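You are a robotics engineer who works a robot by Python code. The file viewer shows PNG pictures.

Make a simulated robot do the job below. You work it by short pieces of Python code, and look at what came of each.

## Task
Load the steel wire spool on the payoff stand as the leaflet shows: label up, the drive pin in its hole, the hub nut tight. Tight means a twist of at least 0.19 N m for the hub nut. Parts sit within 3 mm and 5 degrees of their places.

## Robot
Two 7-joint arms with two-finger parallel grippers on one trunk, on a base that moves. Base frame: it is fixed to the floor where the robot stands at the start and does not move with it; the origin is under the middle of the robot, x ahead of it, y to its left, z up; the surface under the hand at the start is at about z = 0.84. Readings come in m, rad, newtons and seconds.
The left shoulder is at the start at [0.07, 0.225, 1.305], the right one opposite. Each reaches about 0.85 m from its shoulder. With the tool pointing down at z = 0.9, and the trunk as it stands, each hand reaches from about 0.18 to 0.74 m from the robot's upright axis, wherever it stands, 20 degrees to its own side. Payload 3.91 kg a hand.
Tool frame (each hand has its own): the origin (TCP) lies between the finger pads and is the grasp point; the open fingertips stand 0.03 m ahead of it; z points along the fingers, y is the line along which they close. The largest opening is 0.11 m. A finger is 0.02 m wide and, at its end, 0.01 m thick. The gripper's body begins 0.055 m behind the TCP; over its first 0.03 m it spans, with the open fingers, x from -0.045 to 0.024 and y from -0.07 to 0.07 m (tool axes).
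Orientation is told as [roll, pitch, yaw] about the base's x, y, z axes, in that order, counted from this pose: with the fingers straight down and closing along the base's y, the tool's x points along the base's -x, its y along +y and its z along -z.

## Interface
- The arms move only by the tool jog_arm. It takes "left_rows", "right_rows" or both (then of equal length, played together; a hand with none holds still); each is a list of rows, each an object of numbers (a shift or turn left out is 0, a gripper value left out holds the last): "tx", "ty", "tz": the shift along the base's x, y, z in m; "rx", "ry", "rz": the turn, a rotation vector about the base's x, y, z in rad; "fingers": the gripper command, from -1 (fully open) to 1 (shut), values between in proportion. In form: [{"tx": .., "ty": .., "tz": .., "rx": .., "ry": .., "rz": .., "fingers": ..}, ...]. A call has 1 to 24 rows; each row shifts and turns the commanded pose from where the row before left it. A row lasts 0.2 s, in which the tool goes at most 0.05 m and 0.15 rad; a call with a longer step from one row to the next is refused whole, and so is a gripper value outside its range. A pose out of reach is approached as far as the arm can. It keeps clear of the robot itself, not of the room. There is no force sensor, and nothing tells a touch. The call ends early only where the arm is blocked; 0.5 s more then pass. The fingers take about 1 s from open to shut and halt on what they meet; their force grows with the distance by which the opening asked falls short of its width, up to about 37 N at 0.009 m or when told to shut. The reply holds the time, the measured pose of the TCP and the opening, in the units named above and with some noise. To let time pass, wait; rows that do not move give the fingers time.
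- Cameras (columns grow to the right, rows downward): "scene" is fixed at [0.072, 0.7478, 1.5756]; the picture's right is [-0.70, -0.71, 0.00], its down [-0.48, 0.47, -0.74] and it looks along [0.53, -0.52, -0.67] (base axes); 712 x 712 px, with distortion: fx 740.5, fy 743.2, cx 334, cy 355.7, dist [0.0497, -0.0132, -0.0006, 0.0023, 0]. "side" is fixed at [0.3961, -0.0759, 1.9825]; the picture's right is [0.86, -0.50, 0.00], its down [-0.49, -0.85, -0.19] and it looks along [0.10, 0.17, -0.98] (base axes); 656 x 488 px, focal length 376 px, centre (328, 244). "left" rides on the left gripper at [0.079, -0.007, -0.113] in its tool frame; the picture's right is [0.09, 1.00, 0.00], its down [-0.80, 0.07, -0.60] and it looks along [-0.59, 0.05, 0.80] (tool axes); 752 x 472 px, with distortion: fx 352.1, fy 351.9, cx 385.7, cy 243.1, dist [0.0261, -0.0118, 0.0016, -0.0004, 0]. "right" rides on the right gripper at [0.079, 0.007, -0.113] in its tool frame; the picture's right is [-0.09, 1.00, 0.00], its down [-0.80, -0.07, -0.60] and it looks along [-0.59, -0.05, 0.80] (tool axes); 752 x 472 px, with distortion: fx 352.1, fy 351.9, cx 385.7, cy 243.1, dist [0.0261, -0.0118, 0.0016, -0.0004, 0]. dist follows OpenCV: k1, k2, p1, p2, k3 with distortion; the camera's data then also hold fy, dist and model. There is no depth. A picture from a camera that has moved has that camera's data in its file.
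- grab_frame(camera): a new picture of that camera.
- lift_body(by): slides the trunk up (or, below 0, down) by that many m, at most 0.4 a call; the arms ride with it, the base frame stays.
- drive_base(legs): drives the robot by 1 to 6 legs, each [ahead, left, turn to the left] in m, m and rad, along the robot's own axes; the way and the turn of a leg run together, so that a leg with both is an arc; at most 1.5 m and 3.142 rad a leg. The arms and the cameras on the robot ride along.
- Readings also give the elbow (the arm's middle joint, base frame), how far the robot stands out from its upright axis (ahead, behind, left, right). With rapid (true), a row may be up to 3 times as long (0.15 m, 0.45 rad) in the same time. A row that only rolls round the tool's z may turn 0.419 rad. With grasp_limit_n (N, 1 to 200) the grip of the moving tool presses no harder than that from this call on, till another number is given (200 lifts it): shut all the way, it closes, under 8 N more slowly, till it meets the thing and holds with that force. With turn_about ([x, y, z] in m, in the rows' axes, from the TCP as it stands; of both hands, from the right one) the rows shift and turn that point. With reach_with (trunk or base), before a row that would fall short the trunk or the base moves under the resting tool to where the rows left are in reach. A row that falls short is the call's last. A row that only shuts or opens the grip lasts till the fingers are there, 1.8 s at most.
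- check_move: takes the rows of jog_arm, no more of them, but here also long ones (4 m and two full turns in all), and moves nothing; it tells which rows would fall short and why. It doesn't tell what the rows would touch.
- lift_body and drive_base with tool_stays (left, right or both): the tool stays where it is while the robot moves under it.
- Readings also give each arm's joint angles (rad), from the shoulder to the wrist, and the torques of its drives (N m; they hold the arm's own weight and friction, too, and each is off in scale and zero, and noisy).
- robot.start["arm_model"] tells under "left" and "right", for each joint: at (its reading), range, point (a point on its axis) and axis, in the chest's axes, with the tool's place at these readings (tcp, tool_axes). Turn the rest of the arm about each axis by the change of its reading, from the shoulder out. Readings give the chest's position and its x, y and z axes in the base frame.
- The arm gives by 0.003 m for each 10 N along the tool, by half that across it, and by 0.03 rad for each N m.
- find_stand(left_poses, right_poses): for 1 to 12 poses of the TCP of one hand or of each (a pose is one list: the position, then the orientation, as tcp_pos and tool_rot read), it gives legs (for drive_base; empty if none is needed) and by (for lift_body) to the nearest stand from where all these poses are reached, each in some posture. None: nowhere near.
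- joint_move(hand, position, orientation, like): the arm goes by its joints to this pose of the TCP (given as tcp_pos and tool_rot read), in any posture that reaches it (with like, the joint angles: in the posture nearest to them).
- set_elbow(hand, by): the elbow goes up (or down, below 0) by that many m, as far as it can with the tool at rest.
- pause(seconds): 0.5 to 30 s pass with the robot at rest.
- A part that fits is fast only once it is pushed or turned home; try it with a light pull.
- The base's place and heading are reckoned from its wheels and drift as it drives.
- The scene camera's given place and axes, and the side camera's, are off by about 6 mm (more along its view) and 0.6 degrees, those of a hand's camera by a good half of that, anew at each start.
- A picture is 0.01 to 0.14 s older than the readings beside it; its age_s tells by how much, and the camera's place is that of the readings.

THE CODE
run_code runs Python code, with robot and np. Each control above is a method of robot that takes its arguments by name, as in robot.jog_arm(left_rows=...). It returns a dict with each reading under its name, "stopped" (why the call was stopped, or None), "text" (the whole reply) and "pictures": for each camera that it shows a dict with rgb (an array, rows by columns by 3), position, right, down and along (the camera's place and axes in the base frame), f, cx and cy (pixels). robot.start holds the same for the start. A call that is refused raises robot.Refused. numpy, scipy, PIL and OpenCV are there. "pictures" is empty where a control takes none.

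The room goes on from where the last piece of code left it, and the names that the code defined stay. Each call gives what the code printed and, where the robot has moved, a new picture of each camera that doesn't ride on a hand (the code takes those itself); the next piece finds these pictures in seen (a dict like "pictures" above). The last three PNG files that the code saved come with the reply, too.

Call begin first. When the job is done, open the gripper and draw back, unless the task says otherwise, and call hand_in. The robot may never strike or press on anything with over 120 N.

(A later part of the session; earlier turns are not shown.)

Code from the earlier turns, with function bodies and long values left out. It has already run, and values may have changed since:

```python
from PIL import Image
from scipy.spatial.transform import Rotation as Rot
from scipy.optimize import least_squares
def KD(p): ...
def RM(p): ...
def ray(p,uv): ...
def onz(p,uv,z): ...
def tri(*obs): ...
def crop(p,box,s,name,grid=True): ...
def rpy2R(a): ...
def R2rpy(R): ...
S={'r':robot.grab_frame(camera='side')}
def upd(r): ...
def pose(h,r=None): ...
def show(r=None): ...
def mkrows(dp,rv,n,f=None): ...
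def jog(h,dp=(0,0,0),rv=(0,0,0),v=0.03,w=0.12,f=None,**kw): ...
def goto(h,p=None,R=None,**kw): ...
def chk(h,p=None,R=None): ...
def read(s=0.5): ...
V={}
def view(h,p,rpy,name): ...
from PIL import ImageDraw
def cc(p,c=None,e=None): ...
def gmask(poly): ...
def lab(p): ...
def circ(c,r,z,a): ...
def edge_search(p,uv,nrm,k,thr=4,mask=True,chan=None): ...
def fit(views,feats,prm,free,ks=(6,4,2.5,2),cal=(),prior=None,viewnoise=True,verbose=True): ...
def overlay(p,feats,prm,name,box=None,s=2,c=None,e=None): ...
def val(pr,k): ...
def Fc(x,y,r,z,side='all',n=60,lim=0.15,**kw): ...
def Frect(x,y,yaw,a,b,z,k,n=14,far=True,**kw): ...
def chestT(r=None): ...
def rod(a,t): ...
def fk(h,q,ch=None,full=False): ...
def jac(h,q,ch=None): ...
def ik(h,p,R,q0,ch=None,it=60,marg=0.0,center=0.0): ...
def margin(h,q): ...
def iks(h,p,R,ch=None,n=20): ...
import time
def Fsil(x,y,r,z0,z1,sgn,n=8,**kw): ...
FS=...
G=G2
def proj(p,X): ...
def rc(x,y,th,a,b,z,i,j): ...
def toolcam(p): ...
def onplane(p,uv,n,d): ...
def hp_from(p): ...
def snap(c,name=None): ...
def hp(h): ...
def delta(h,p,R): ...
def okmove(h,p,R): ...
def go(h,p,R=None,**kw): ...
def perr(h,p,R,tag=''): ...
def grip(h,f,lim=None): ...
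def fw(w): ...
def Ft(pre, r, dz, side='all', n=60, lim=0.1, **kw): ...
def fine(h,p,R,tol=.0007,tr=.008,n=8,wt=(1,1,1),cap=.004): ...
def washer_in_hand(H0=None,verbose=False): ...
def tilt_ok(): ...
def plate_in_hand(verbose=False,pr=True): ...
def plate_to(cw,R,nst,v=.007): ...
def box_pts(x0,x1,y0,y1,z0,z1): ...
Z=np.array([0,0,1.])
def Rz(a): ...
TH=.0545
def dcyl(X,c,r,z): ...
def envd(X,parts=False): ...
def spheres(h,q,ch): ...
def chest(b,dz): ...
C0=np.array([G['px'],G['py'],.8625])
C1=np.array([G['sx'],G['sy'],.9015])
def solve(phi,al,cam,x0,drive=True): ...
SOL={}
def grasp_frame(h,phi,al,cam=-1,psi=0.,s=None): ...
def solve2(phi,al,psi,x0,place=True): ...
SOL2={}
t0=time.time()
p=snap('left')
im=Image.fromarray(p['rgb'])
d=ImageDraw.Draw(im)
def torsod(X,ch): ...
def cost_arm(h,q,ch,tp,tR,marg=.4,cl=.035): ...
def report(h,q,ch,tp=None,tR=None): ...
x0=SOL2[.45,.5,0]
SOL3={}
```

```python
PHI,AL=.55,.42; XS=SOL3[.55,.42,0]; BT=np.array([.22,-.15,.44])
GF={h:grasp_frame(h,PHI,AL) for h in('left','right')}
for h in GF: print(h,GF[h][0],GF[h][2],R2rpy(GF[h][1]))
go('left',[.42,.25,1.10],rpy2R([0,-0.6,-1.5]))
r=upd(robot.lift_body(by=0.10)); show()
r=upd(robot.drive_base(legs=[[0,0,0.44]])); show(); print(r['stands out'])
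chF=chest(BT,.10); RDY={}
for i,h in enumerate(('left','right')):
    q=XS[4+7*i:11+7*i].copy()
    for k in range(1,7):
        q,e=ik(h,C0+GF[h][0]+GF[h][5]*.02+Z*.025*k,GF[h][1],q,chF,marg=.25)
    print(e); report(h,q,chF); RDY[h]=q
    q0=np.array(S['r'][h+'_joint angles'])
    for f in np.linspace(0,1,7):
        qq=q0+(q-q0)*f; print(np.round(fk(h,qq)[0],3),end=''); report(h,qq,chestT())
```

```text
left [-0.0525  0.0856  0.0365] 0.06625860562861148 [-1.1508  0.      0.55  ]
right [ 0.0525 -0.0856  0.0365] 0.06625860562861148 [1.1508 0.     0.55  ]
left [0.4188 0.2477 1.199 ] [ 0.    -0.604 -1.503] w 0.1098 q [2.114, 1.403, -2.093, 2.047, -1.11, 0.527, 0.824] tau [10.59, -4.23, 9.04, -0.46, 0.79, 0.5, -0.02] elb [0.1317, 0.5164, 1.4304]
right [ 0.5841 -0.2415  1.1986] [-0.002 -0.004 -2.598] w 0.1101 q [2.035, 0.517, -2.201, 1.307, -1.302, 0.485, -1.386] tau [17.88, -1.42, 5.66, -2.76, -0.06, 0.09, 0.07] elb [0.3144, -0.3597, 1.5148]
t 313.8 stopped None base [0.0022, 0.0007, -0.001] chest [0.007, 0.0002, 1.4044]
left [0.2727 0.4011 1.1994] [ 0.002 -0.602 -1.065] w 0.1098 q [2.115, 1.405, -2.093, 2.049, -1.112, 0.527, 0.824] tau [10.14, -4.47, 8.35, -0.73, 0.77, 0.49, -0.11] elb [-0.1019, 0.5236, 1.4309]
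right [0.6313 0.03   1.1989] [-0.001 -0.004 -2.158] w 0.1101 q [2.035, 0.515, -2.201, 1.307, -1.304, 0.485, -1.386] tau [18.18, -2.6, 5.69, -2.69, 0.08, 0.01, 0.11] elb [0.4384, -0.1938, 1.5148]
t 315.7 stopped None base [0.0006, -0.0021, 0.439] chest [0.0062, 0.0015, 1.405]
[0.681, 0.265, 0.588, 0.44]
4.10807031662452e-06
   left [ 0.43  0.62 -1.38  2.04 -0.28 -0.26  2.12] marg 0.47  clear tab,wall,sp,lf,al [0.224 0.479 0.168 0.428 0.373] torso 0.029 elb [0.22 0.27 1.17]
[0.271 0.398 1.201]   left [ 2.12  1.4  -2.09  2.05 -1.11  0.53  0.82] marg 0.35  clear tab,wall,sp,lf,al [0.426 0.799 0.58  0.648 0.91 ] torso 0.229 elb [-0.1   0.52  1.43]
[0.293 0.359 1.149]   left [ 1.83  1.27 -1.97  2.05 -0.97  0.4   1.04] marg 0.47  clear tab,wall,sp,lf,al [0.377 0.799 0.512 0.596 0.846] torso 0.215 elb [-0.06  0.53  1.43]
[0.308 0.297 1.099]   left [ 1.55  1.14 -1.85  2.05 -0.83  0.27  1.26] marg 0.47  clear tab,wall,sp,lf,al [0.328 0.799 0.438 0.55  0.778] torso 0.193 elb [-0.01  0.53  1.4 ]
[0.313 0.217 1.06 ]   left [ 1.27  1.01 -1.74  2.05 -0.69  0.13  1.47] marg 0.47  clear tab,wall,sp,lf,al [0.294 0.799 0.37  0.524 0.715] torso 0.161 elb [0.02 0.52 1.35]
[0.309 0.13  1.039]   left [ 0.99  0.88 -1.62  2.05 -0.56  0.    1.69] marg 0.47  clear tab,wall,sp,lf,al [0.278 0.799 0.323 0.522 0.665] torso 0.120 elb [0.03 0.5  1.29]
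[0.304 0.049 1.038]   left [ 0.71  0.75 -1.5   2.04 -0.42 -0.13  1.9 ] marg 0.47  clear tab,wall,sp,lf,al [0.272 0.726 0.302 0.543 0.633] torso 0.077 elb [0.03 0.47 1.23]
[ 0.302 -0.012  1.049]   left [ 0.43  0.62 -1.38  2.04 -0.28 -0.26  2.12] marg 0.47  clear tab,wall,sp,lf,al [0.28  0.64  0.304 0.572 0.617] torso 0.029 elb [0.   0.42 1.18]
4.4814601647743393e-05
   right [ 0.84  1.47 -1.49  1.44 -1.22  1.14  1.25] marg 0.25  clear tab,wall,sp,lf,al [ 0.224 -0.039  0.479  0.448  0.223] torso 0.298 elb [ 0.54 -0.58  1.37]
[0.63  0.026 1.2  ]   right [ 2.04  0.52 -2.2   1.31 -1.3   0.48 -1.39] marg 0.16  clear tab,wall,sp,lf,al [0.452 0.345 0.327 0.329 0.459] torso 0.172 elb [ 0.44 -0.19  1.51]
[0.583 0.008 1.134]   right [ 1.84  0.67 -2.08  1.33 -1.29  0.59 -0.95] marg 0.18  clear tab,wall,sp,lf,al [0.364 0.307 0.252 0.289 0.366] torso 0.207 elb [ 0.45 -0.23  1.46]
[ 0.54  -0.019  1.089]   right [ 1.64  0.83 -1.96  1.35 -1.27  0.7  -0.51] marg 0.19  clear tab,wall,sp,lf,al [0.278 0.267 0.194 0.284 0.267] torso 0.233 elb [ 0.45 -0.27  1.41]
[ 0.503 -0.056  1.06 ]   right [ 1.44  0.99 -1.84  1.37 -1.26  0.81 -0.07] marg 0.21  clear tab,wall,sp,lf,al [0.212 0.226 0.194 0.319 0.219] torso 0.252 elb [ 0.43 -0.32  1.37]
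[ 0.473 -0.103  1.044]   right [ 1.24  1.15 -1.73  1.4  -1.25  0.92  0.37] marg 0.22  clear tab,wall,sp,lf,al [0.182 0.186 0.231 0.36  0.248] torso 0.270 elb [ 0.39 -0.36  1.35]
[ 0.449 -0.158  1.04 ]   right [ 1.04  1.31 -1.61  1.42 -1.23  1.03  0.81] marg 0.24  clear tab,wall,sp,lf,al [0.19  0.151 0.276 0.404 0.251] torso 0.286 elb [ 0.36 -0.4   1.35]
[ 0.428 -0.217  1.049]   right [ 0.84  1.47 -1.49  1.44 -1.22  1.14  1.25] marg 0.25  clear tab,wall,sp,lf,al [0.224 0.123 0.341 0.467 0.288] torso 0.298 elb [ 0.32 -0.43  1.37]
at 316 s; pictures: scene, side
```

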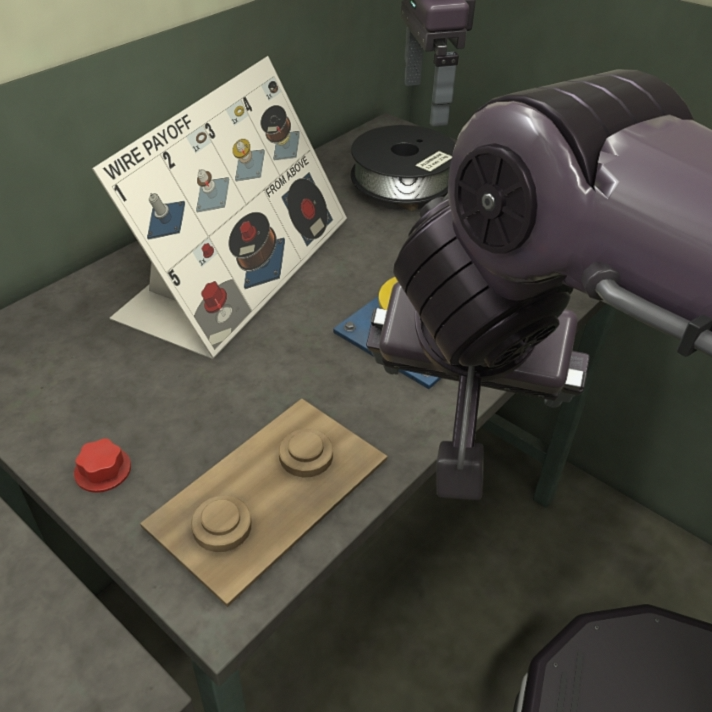

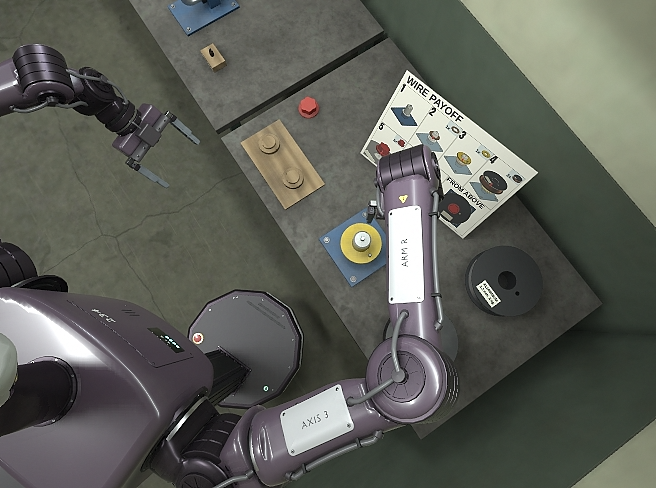

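```python
def solve3(phi,al,x0,dz=0.):
    gf={h:grasp_frame(h,phi,al) for h in('left','right')}
    def res(x):
        ch=chest(x[:3],dz); out=[]
        for i,h in enumerate(('left','right')):
            q=x[4+7*i:11+7*i]
            out.append(cost_arm(h,q,ch,C0+gf[h][0]+gf[h][5]*.02,gf[h][1],marg=.45))
            X,r,_,_,_=spheres(h,q,ch); out.append(np.maximum(0,.07-(envd(X[:5],True)[1]-r[:5]))*30)
        out.append([np.maximum(0,x[0]-.22)*50,np.maximum(0,-.25-x[1])*50,(x[2]-.44)*.3,x[3]-dz])
        return np.concatenate(out)
    s=least_squares(res,x0,max_nfev=80); x=s.x
    print('phi',phi,'al',al,'cost %.2f'%s.cost,'base',x[:4])
    for i,h in enumerate(('left','right')): report(h,x[4+7*i:11+7*i],chest(x[:3],dz),C0+gf[h][0]+gf[h][5]*.02,gf[h][1])
    return x
SOL4={}
for phi,al in((.5,.45),(.55,.42),(.6,.42),(.65,.38)):
    SOL4[phi,al]=solve3(phi,al,XS[:18])
```

```text
phi 0.5 al 0.45 cost 0.26 base [ 0.2209 -0.0638  0.5265 -0.    ]
   left [-0.01  0.16 -1.03  1.71 -0.59 -0.4   1.64] marg 0.56 err 0.0002 clear tab,wall,sp,lf,al [0.078 0.486 0.054 0.346 0.322] torso 0.038 elb [0.16 0.2  1.01]
   right [ 1.07  1.47 -2.12  1.17 -1.04  1.4   1.05] marg 0.42 err 0.0002 clear tab,wall,sp,lf,al [0.079 0.03  0.395 0.405 0.159] torso 0.297 elb [ 0.58 -0.46  1.27]
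phi 0.55 al 0.42 cost 0.12 base [ 0.2206 -0.0795  0.5843  0.    ]
   left [-0.05  0.17 -1.02  1.72 -0.59 -0.37  1.61] marg 0.57 err 0.0001 clear tab,wall,sp,lf,al [0.074 0.479 0.062 0.358 0.33 ] torso 0.041 elb [0.13 0.17 1.01]
   right [ 1.02  1.47 -2.12  1.17 -1.03  1.44  1.02] marg 0.44 err 0.0001 clear tab,wall,sp,lf,al [0.074 0.033 0.395 0.392 0.145] torso 0.297 elb [ 0.6  -0.46  1.27]
phi 0.6 al 0.42 cost 0.12 base [ 0.2169 -0.0946  0.6328 -0.    ]
   left [-0.07  0.17 -1.02  1.73 -0.58 -0.38  1.59] marg 0.58 err 0.0001 clear tab,wall,sp,lf,al [0.074 0.469 0.074 0.371 0.337] torso 0.041 elb [0.11 0.15 1.01]
   right [ 1.01  1.48 -2.12  1.18 -1.02  1.43  1.02] marg 0.44 err 0.0000 clear tab,wall,sp,lf,al [0.074 0.04  0.397 0.382 0.135] torso 0.298 elb [ 0.61 -0.46  1.27]
phi 0.65 al 0.38 cost 0.04 base [ 0.2201 -0.1113  0.6801 -0.    ]
   left [-0.09  0.21 -1.02  1.74 -0.56 -0.32  1.57] marg 0.61 err 0.0001 clear tab,wall,sp,lf,al [0.068 0.461 0.084 0.384 0.345] torso 0.044 elb [0.09 0.13 1.01]
   right [ 0.97  1.47 -2.12  1.17 -1.02  1.48  0.99] marg 0.45 err 0.0000 clear tab,wall,sp,lf,al [0.068 0.044 0.398 0.368 0.119] torso 0.297 elb [ 0.63 -0.45  1.27]
at 316 s; pictures: none, as the robot has not moved
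```

```python
PHI,AL=.6,.42; XS=SOL4[.6,.42]; BT=np.array([.215,-.095,.63])
GF={h:grasp_frame(h,PHI,AL) for h in('left','right')}
r=upd(robot.lift_body(by=0.035)); print(r['trunk travel left (down, up)'])
r=upd(robot.drive_base(legs=[[0,0,BT[2]-S['r']['robot x, y, heading'][2]]])); show()
chF=chest(BT,0); RDY={}
def pre(h): return GF[h][0]+GF[h][5]*.022+GF[h][4]*.007
for i,h in enumerate(('left','right')):
    q=XS[4+7*i:11+7*i].copy()
    if h=='left': q=q+np.array([.35,.1,-.4,0,.3,.1,.3])
    q,e=ik(h,C0+pre(h),GF[h][1],q,chF,marg=.3)
    print(e); report(h,q,chF); RDY[h]=q
    q0=np.array(S['r'][h+'_joint angles'])
    for f in np.linspace(0,1,7):
        qq=q0+(q-q0)*f; print(np.round(fk(h,qq)[0],3),end=''); report(h,qq,chestT())
```

```text
[-0.935, 0.005]
left [0.1887 0.4479 1.2341] [ 0.    -0.606 -0.868] w 0.1098 q [2.105, 1.407, -2.077, 2.049, -1.117, 0.527, 0.824] tau [10.14, -5.39, 8.25, -0.79, 1.08, 0.45, -0.11] elb [-0.2017, 0.4952, 1.4645]
right [0.612  0.1525 1.2335] [ 0.    -0.004 -1.962] w 0.1101 q [2.033, 0.518, -2.194, 1.307, -1.309, 0.482, -1.389] tau [17.41, -1.69, 5.11, -3.27, 0.07, 0.07, 0.01] elb [0.4671, -0.1019, 1.5458]
t 318.5 stopped None base [-0.0004, 0.0016, 0.631] chest [0.0041, 0.005, 1.4386]
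9.87613219766677e-07
   left [ 0.3   0.29 -1.41  1.76 -0.32 -0.28  1.91] marg 0.69  clear tab,wall,sp,lf,al [0.08  0.469 0.081 0.376 0.337] torso 0.028 elb [0.17 0.23 1.03]
[0.187 0.445 1.236]   left [ 2.1   1.41 -2.08  2.05 -1.12  0.53  0.82] marg 0.35  clear tab,wall,sp,lf,al [0.507 0.794 0.675 0.755 1.01 ] torso 0.229 elb [-0.2   0.5   1.46]
[0.223 0.415 1.173]   left [ 1.8   1.22 -1.97  2.   -0.98  0.39  1.01] marg 0.48  clear tab,wall,sp,lf,al [0.443 0.794 0.597 0.683 0.937] torso 0.222 elb [-0.14  0.52  1.46]
[0.255 0.349 1.107]   left [ 1.5   1.04 -1.86  1.95 -0.85  0.26  1.19] marg 0.56  clear tab,wall,sp,lf,al [0.372 0.794 0.503 0.611 0.85 ] torso 0.203 elb [-0.09  0.52  1.42]
[0.277 0.252 1.051]   left [ 1.2   0.85 -1.74  1.91 -0.72  0.12  1.37] marg 0.61  clear tab,wall,sp,lf,al [0.316 0.794 0.408 0.556 0.761] torso 0.170 elb [-0.04  0.51  1.36]
[0.288 0.137 1.02 ]   left [ 0.9   0.66 -1.63  1.86 -0.58 -0.01  1.55] marg 0.65  clear tab,wall,sp,lf,al [0.276 0.794 0.334 0.536 0.683] torso 0.119 elb [-0.02  0.47  1.28]
[0.294 0.024 1.019]   left [ 0.6   0.48 -1.52  1.81 -0.45 -0.15  1.73] marg 0.70  clear tab,wall,sp,lf,al [0.266 0.695 0.3   0.556 0.627] torso 0.061 elb [-0.02  0.41  1.21]
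[ 0.302 -0.067  1.04 ]   left [ 0.3   0.29 -1.41  1.76 -0.32 -0.28  1.91] marg 0.69  clear tab,wall,sp,lf,al [0.277 0.578 0.304 0.589 0.596] torso 0.028 elb [-0.04  0.33  1.16]
2.0747374728042226e-05
   right [ 1.07  1.48 -2.15  1.18 -1.09  1.43  0.97] marg 0.37  clear tab,wall,sp,lf,al [0.08  0.041 0.398 0.381 0.136] torso 0.298 elb [ 0.61 -0.46  1.27]
[0.611 0.149 1.235]   right [ 2.03  0.52 -2.19  1.31 -1.31  0.48 -1.39] marg 0.16  clear tab,wall,sp,lf,al [0.487 0.416 0.368 0.346 0.552] torso 0.173 elb [ 0.47 -0.1   1.55]
[0.591 0.095 1.164]   right [ 1.87  0.68 -2.19  1.29 -1.27  0.64 -1.  ] marg 0.19  clear tab,wall,sp,lf,al [0.394 0.395 0.284 0.274 0.449] torso 0.206 elb [ 0.49 -0.14  1.5 ]
[0.565 0.035 1.107]   right [ 1.71  0.84 -2.18  1.26 -1.24  0.8  -0.6 ] marg 0.23  clear tab,wall,sp,lf,al [0.297 0.349 0.196 0.25  0.308] torso 0.231 elb [ 0.49 -0.18  1.46]
[ 0.534 -0.031  1.065]   right [ 1.55  1.   -2.17  1.24 -1.2   0.96 -0.21] marg 0.26  clear tab,wall,sp,lf,al [0.22  0.302 0.174 0.275 0.21 ] torso 0.251 elb [ 0.48 -0.23  1.42]
[ 0.502 -0.104  1.039]   right [ 1.39  1.16 -2.16  1.22 -1.17  1.11  0.18] marg 0.30  clear tab,wall,sp,lf,al [0.18  0.256 0.216 0.316 0.208] torso 0.268 elb [ 0.46 -0.28  1.4 ]
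[ 0.47  -0.182  1.03 ]   right [ 1.23  1.32 -2.16  1.2  -1.13  1.27  0.57] marg 0.34  clear tab,wall,sp,lf,al [0.182 0.214 0.279 0.379 0.218] torso 0.285 elb [ 0.43 -0.32  1.4 ]
[ 0.437 -0.264  1.04 ]   right [ 1.07  1.48 -2.15  1.18 -1.09  1.43  0.97] marg 0.37  clear tab,wall,sp,lf,al [0.215 0.152 0.372 0.476 0.281] torso 0.298 elb [ 0.39 -0.36  1.41]
at 319 s; pictures: scene, side
```

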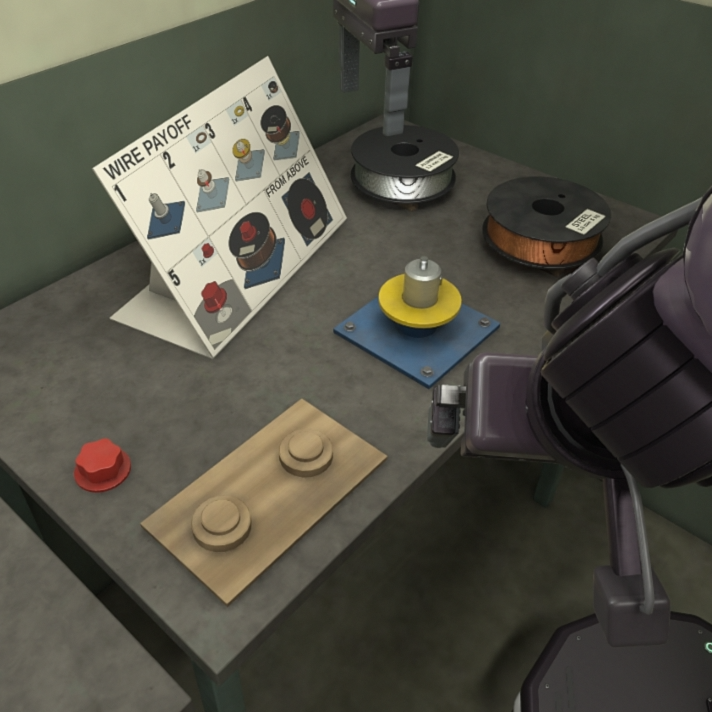

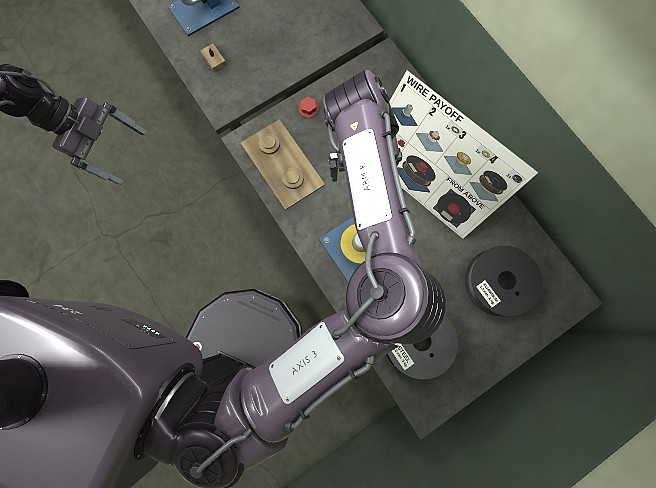

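```python
for h in('right','left'):
    p,R=fk(h,RDY[h])
    try:
        r=upd(robot.joint_move(hand=h,position=[float(v) for v in p],orientation=[float(v) for v in R2rpy(R)],like=[float(v) for v in RDY[h]]))
        print(r['stopped']); report(h,np.array(r[h+'_joint angles']),chestT())
    except robot.Refused as e: print('refused',e)
read(); show()
```

```text
None
   right [ 0.99  1.45 -2.08  1.13 -1.17  1.44  0.88] marg 0.29  clear tab,wall,sp,lf,al [0.215 0.149 0.375 0.473 0.281] torso 0.296 elb [ 0.4  -0.36  1.4 ]
None
   left [ 0.28  0.29 -1.4   1.78 -0.33 -0.3   1.9 ] marg 0.69  clear tab,wall,sp,lf,al [0.282 0.571 0.308 0.595 0.596] torso 0.026 elb [-0.05  0.32  1.16]
left [ 0.301  -0.071   1.0427] [-1.149  0.005  0.605] w 0.1098 q [0.283, 0.293, -1.398, 1.777, -0.326, -0.3, 1.902] tau [5.88, -5.08, 3.49, 8.98, 0.7, 0.98, -0.07] elb [-0.0453, 0.3268, 1.1581]
right [ 0.4386 -0.2668  1.0404] [1.149 0.005 0.61 ] w 0.1101 q [1.075, 1.477, -2.152, 1.169, -1.138, 1.426, 0.927] tau [3.81, 7.51, 2.22, -0.96, -0.62, 0.63, 0.12] elb [0.3955, -0.356, 1.4069]
t 327.2 stopped None base [-0.0004, 0.0015, 0.631] chest [0.0039, -0.0027, 1.4386]
at 327 s; pictures: scene, side
```

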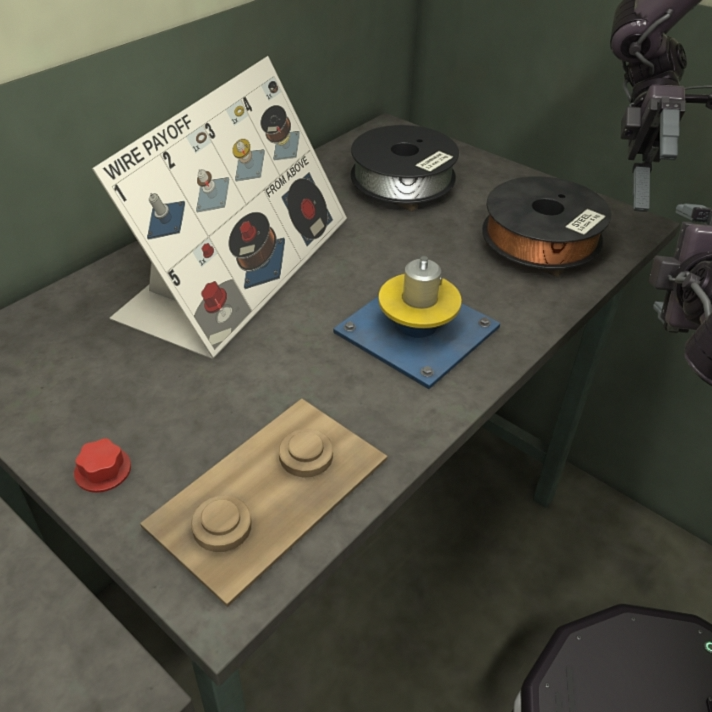

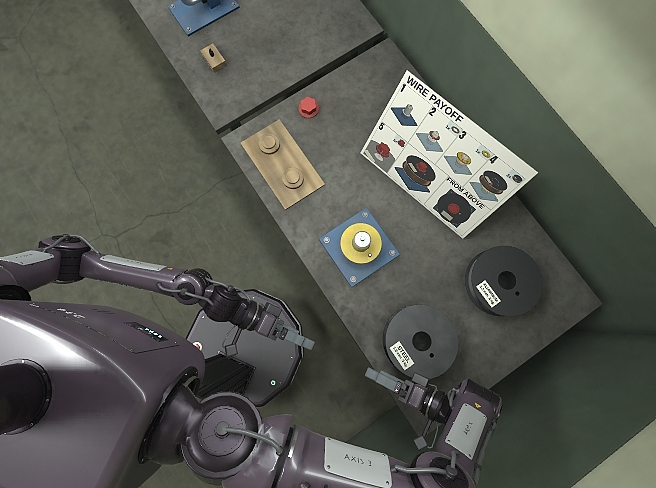

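```python
def drive_by(dx,dy,dth=0.):
    th=S['r']['robot x, y, heading'][2]; l=Rz(-th)@[dx,dy,0]
    r=upd(robot.drive_base(legs=[[float(l[0]),float(l[1]),float(dth)]])); read(); print(r['stopped'],S['r']['robot x, y, heading']); return r
b=S['r']['robot x, y, heading']
drive_by(BT[0]-b[0],-.07-b[1]); show()
pl=snap('left');pr_=snap('right')
FSP=[Fc('px','py','pr','pz','all',n=90,thr=3),Fc('px','py','pi','pz','all',n=40,thr=3),Fc('px','py','pr','pb','near',n=90,thr=3)]
G['pb']=.8625
overlay(pl,FSP+FS[:4],G,'a.png');overlay(pr_,FSP+FS[:4],G,'b.png')
```

```text
None [0.2151, -0.074, 0.641]
left [ 0.5184 -0.1397  1.0406] [-1.149  0.005  0.605] w 0.1098 q [0.283, 0.293, -1.398, 1.777, -0.328, -0.3, 1.902] tau [5.71, -5.12, 3.37, 9.0, 0.69, 0.97, -0.03] elb [0.1658, 0.26, 1.157]
right [ 0.6552 -0.337   1.0395] [1.151 0.008 0.603] w 0.1101 q [1.061, 1.48, -2.14, 1.169, -1.121, 1.429, 0.944] tau [4.06, 7.88, 2.21, -0.94, -0.68, 0.66, 0.15] elb [0.6105, -0.4286, 1.4049]
t 330.1 stopped None base [0.2151, -0.074, 0.641] chest [0.2209, -0.0725, 1.439]
at 330 s; pictures: scene, side, a.png, b.png
```

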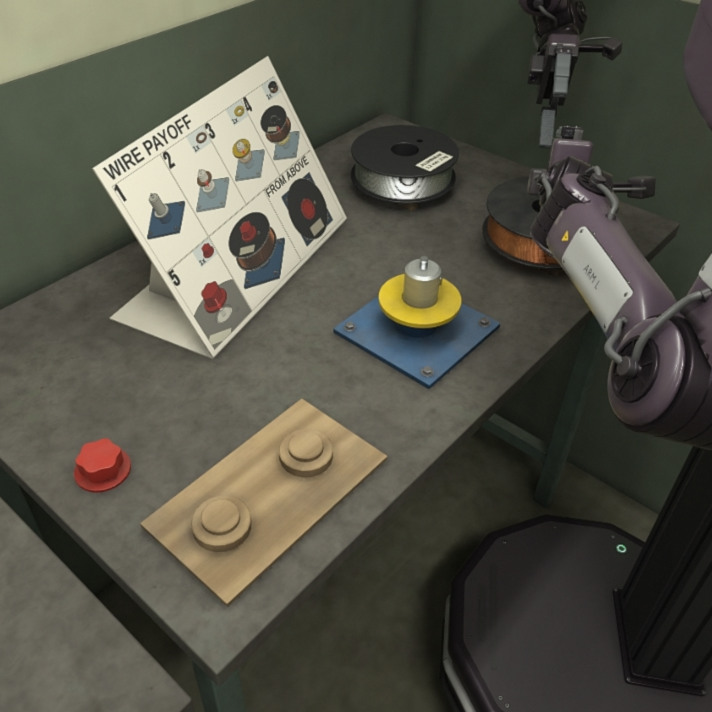

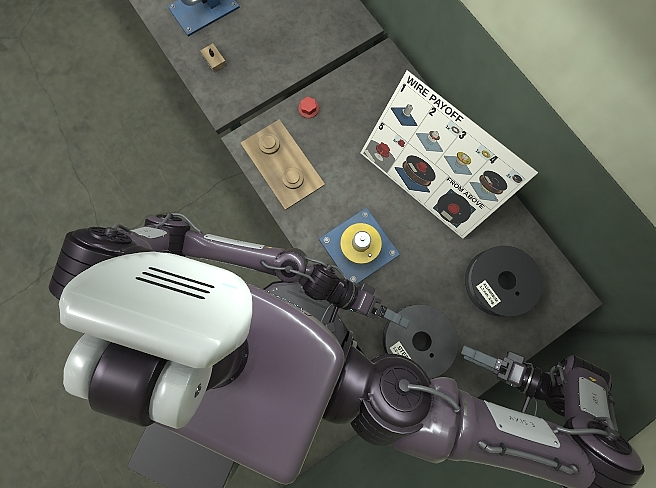

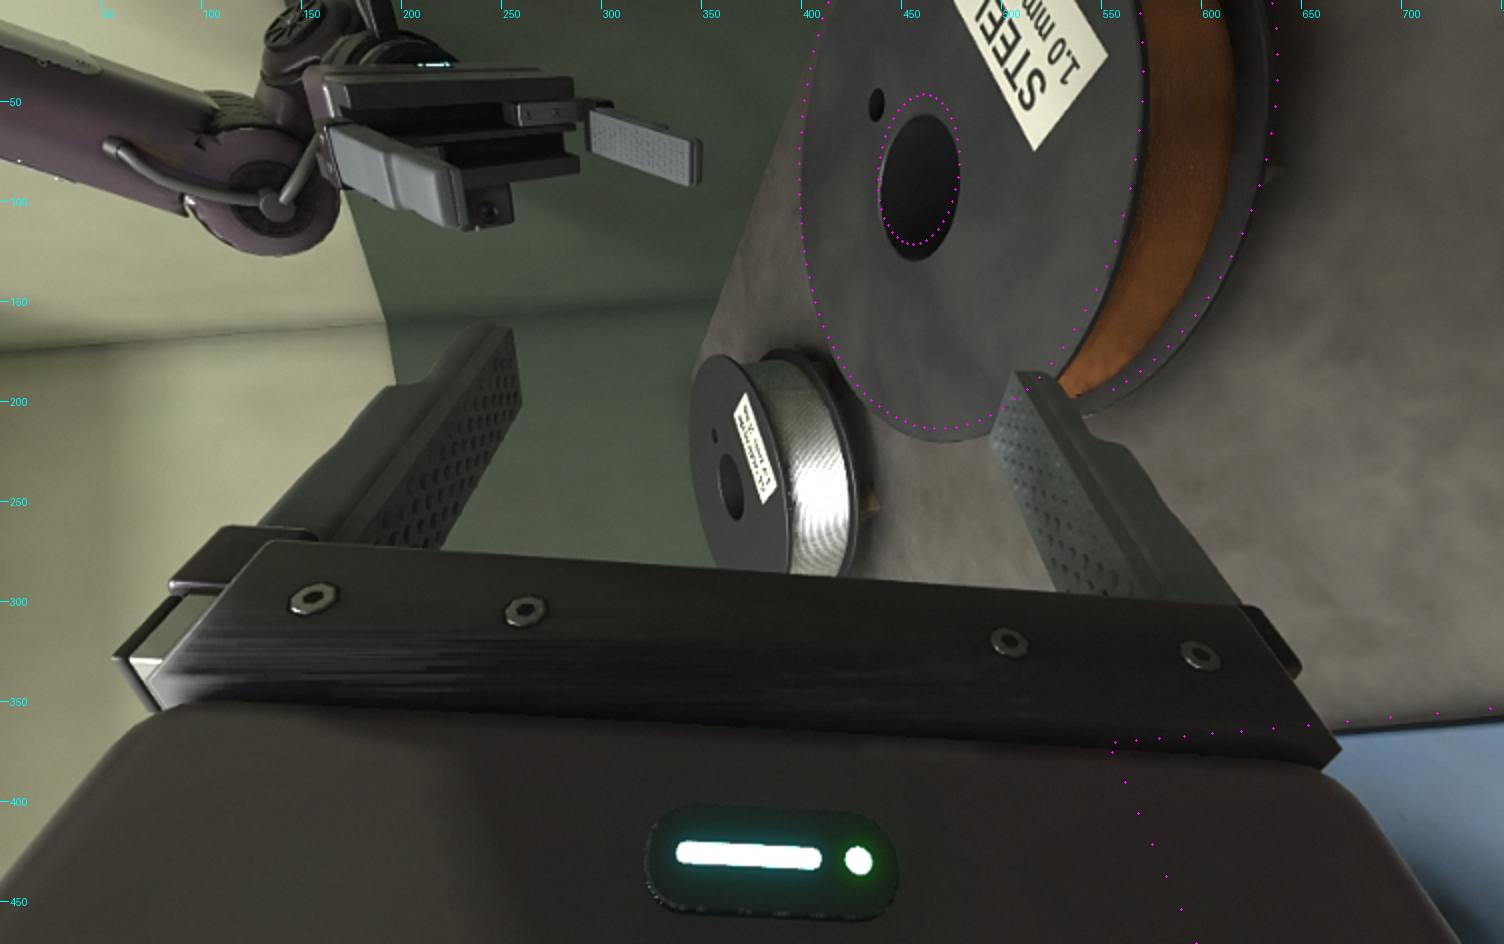

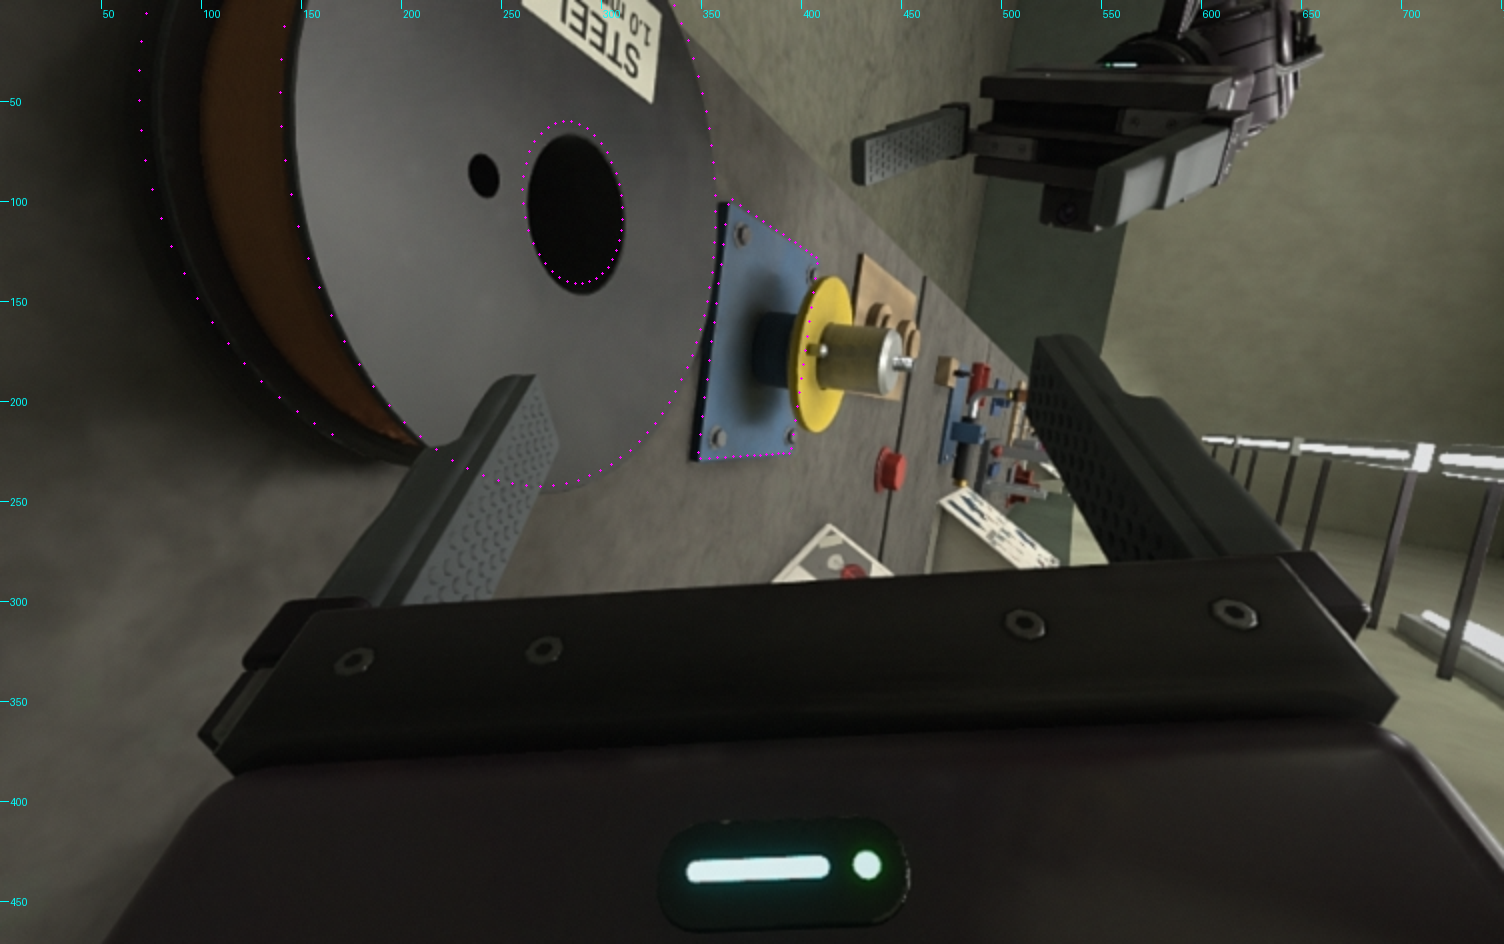

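```python
PIV=np.array([.585,-.1,0]); ODO=np.zeros(3)   # world = Rz(th)(odom-PIV)+PIV+(dx,dy)
def o2w(X,o=None):
    o=ODO if o is None else o; return (np.array(X)-PIV)@Rz(o[2]).T+PIV+[o[0],o[1],0]
def w2o(X,o=None):
    o=ODO if o is None else o; return (np.array(X)-PIV-[o[0],o[1],0])@Rz(o[2])+PIV
def place(p):
    raw=p['raw']; p['position']=o2w(raw['position'])
    for k in('right','down','along'): p[k]=Rz(ODO[2])@raw[k]
    p['tcp'],p['R']=hp_from(p); return p
def snap(c,name=None):
    r=robot.grab_frame(camera=c); p=r['pictures'][c]; p['cam']=c
    if c in('left','right'):
        p['raw']={k:np.array(p[k]) for k in('position','right','down','along')}; place(p)
    if name: Image.fromarray(p['rgb']).save(name)
    return p
def wrap(F):
    o=lambda pr:(pr['ox'],pr['oy'],pr['oth'])
    return {**F,'t':lambda pr,cp:F['t'](pr,o2w(cp,o(pr))),'X':lambda pr,t:w2o(F['X'](pr,t),o(pr))}
def localize(views,feats,ks=(8,5,3,2),extra=(),prm=None,pth=.02):
    global ODO
    raw={n:{**p,**p['raw']} for n,p in views.items()}
    H=dict(prm or G,ox=ODO[0],oy=ODO[1],oth=ODO[2])
    H,_,E,obs=fit(raw,[wrap(f) for f in feats],H,['ox','oy','oth']+list(extra),ks=ks,prior={'oth':(ODO[2],pth)})
    ODO=np.array([H['ox'],H['oy'],H['oth']])
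    for p in views.values(): place(p)
    return H,E
def chestW():
    t,R=chestT(); return o2w(t),Rz(ODO[2])@R
_mk=mkrows
def mkrows(dp,rv,n,f=None): return _mk(Rz(-ODO[2])@np.array(dp,float),Rz(-ODO[2])@np.array(rv,float),n,f)
pl=snap('left');pr_=snap('right')
a=onz(cc(pl),(459,93),G['pz']); print(a,onz(cc(pr_),(287,106),G['pz'])); ODO[:2]=np.array([G['px'],G['py']])-a[:2]
FY2=[Fc('Yx','Yy',.06,'Yz','near',only=['r']),Fc('sx','sy','ar','az','near',n=40,only=['r'])]
G.update(Yx=G['sx']+.0003,Yy=G['sy']+.0005)
FL=FSP[:2]+[Fc('hx','hy','hr','pz','all',n=16,thr=3)]+[{**f,'only':['r']} for f in FS[:4]]+FY2
H,E=localize({'l':pl,'r':pr_},FL,ks=(5,3,2)); print(E)
overlay(pl,FL[:3],G,'a.png',(380,0,680,240),4);overlay(pr_,FL,G,'b.png',(50,0,480,260),3)
```

```text
[ 0.5849 -0.2577  0.9167] [ 0.5865 -0.2643  0.9167]
ox=-0.0023(0.3) oy=-0.0045(0.3) oth=-0.0061(1.1)
med abs px 0.16398856962685043 n 306
{'l': array([-0.0004, -0.0004, -0.0002, -0.0008,  0.0006,  0.0003]), 'r': array([ 0.0006,  0.0003,  0.0002,  0.0005, -0.0009, -0.0001])}
at 330 s; pictures: a.png, b.png
```

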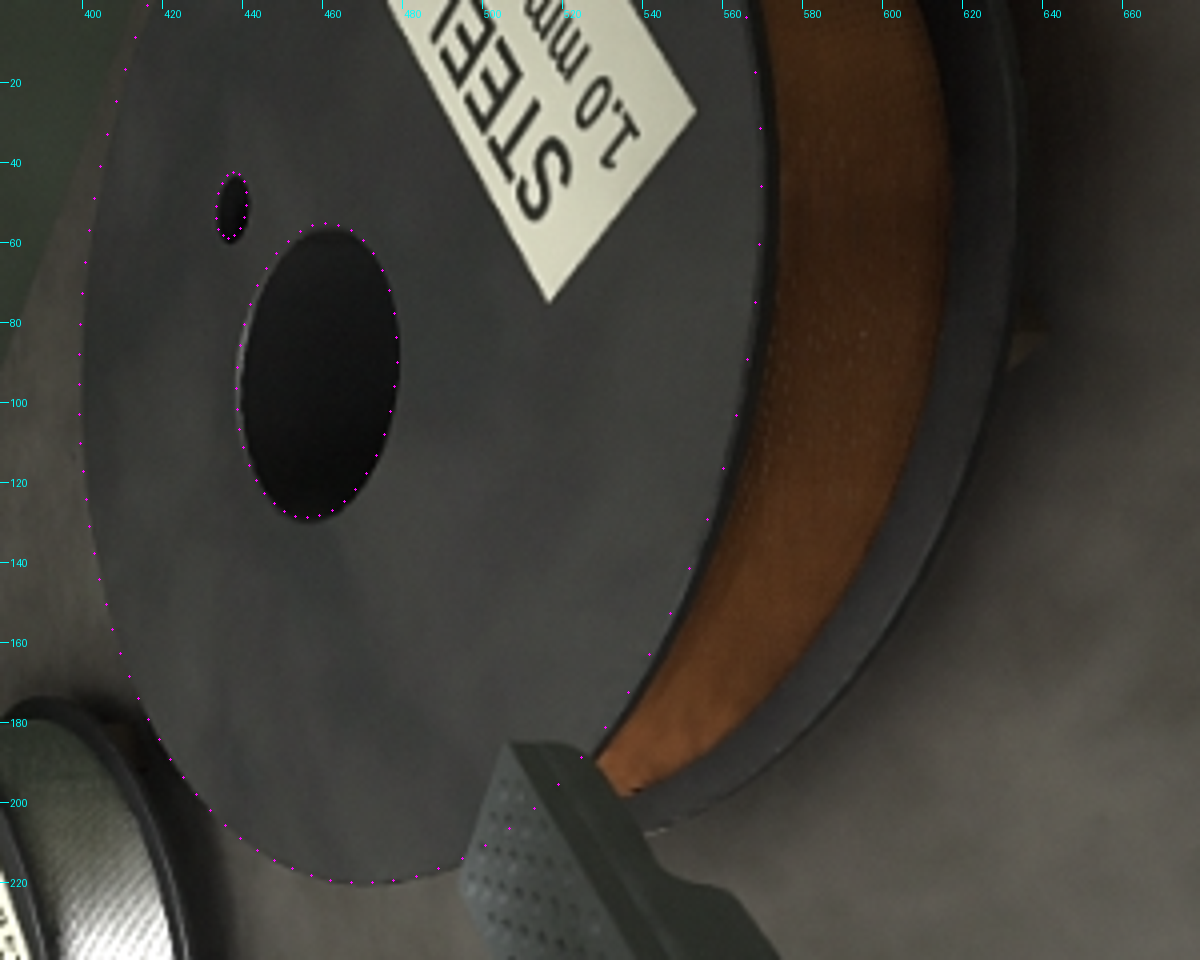

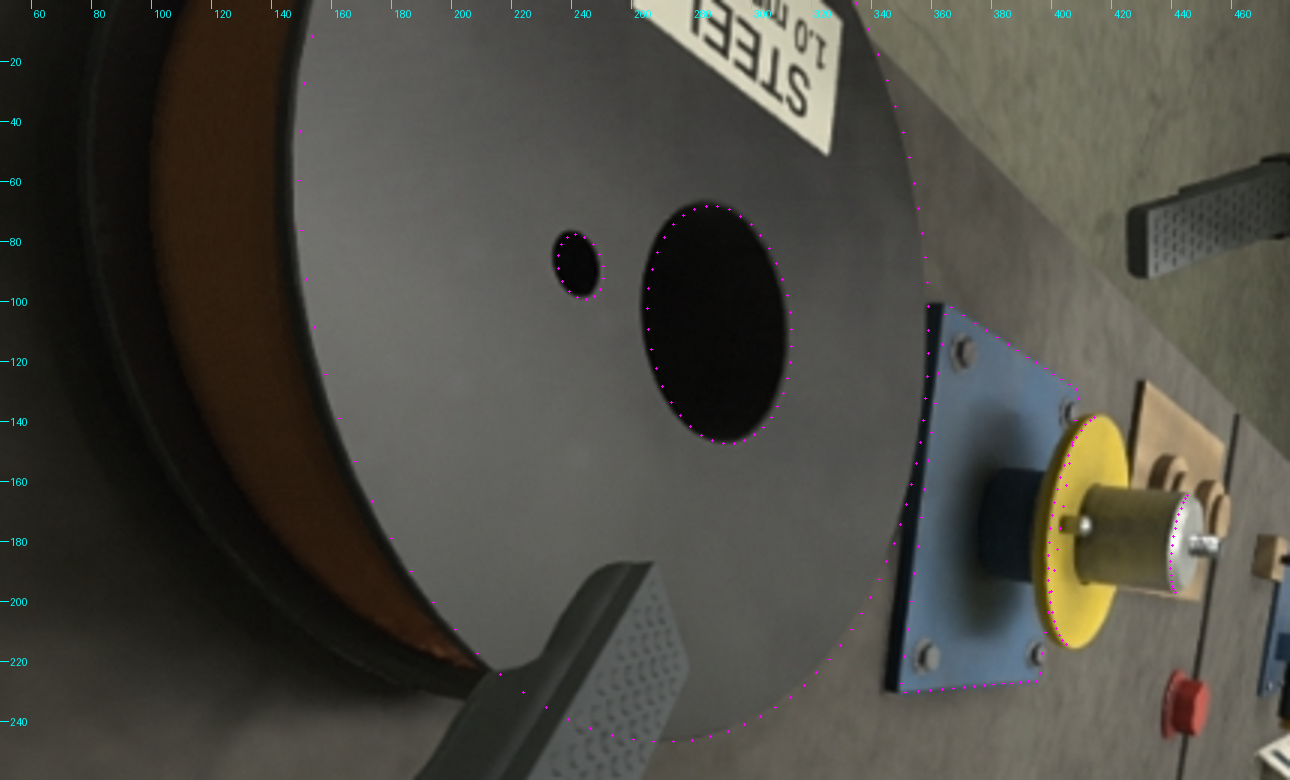

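```python
def herr(tg):
    out={}
    for h in('left','right'):
        dp,rv=delta(h,*tg[h]); out[h]=(dp,rv); print(h,'to go',np.round(dp*1000,1),np.round(rv*1000,1))
    return out
def rep2():
    for h in('left','right'): report(h,np.array(S['r'][h+'_joint angles']),chestW())
TG={h:(C0+pre(h),GF[h][1]) for h in GF}
e=herr(TG); m=(e['left'][0]+e['right'][0])/2
drive_by(m[0],m[1])
pl=snap('left');pr_=snap('right'); H,E=localize({'l':pl,'r':pr_},FL,ks=(6,4,2))
herr(TG); rep2()
r=upd(robot.lift_body(by=-0.05)); read()
pl=snap('left');pr_=snap('right'); H,E=localize({'l':pl,'r':pr_},FL,ks=(4,2))
herr(TG); rep2()
overlay(pl,FL[:3],G,'a.png');overlay(pr_,FL,G,'b.png')
```

```text
left to go [  -0.2  -22.7 -135.9] [-1.  -5.5 -1.3]
right to go [  -2.   -19.6 -133.7] [ 3.5 -6.6  1.8]
None [0.2173, -0.0881, 0.633]
ox=-0.0010(0.3) oy=-0.0029(0.3) oth=-0.0067(1.1)
med abs px 0.22688193852388866 n 324
left to go [   1.    -0.2 -136.3] [ 0.1 -5.2  2.5]
right to go [   0.4    0.5 -134.2] [ 4.4 -5.8  1.7]
   left [ 0.28  0.29 -1.4   1.78 -0.33 -0.3   1.9 ] marg 0.69  clear tab,wall,sp,lf,al [0.217 0.466 0.175 0.437 0.377] torso 0.026 elb [0.17 0.23 1.16]
   right [ 1.06  1.48 -2.14  1.17 -1.12  1.43  0.94] marg 0.35  clear tab,wall,sp,lf,al [0.215 0.039 0.473 0.429 0.21 ] torso 0.298 elb [ 0.61 -0.46  1.41]
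ox=-0.0011(0.3) oy=-0.0041(0.3) oth=-0.0061(1.1)
med abs px 0.2194881358913839 n 313
left to go [  1.5   0.5 -86. ] [-0.7 -5.9  0.9]
right to go [ -0.    1.5 -84.4] [ 4.5 -4.9  1.7]
   left [ 0.28  0.29 -1.4   1.78 -0.33 -0.3   1.9 ] marg 0.69  clear tab,wall,sp,lf,al [0.168 0.465 0.14  0.412 0.356] torso 0.026 elb [0.17 0.23 1.11]
   right [ 1.05  1.48 -2.13  1.17 -1.13  1.43  0.94] marg 0.34  clear tab,wall,sp,lf,al [0.165 0.038 0.46  0.411 0.178] torso 0.298 elb [ 0.61 -0.46  1.36]
at 334 s; pictures: scene, side, a.png, b.png
```

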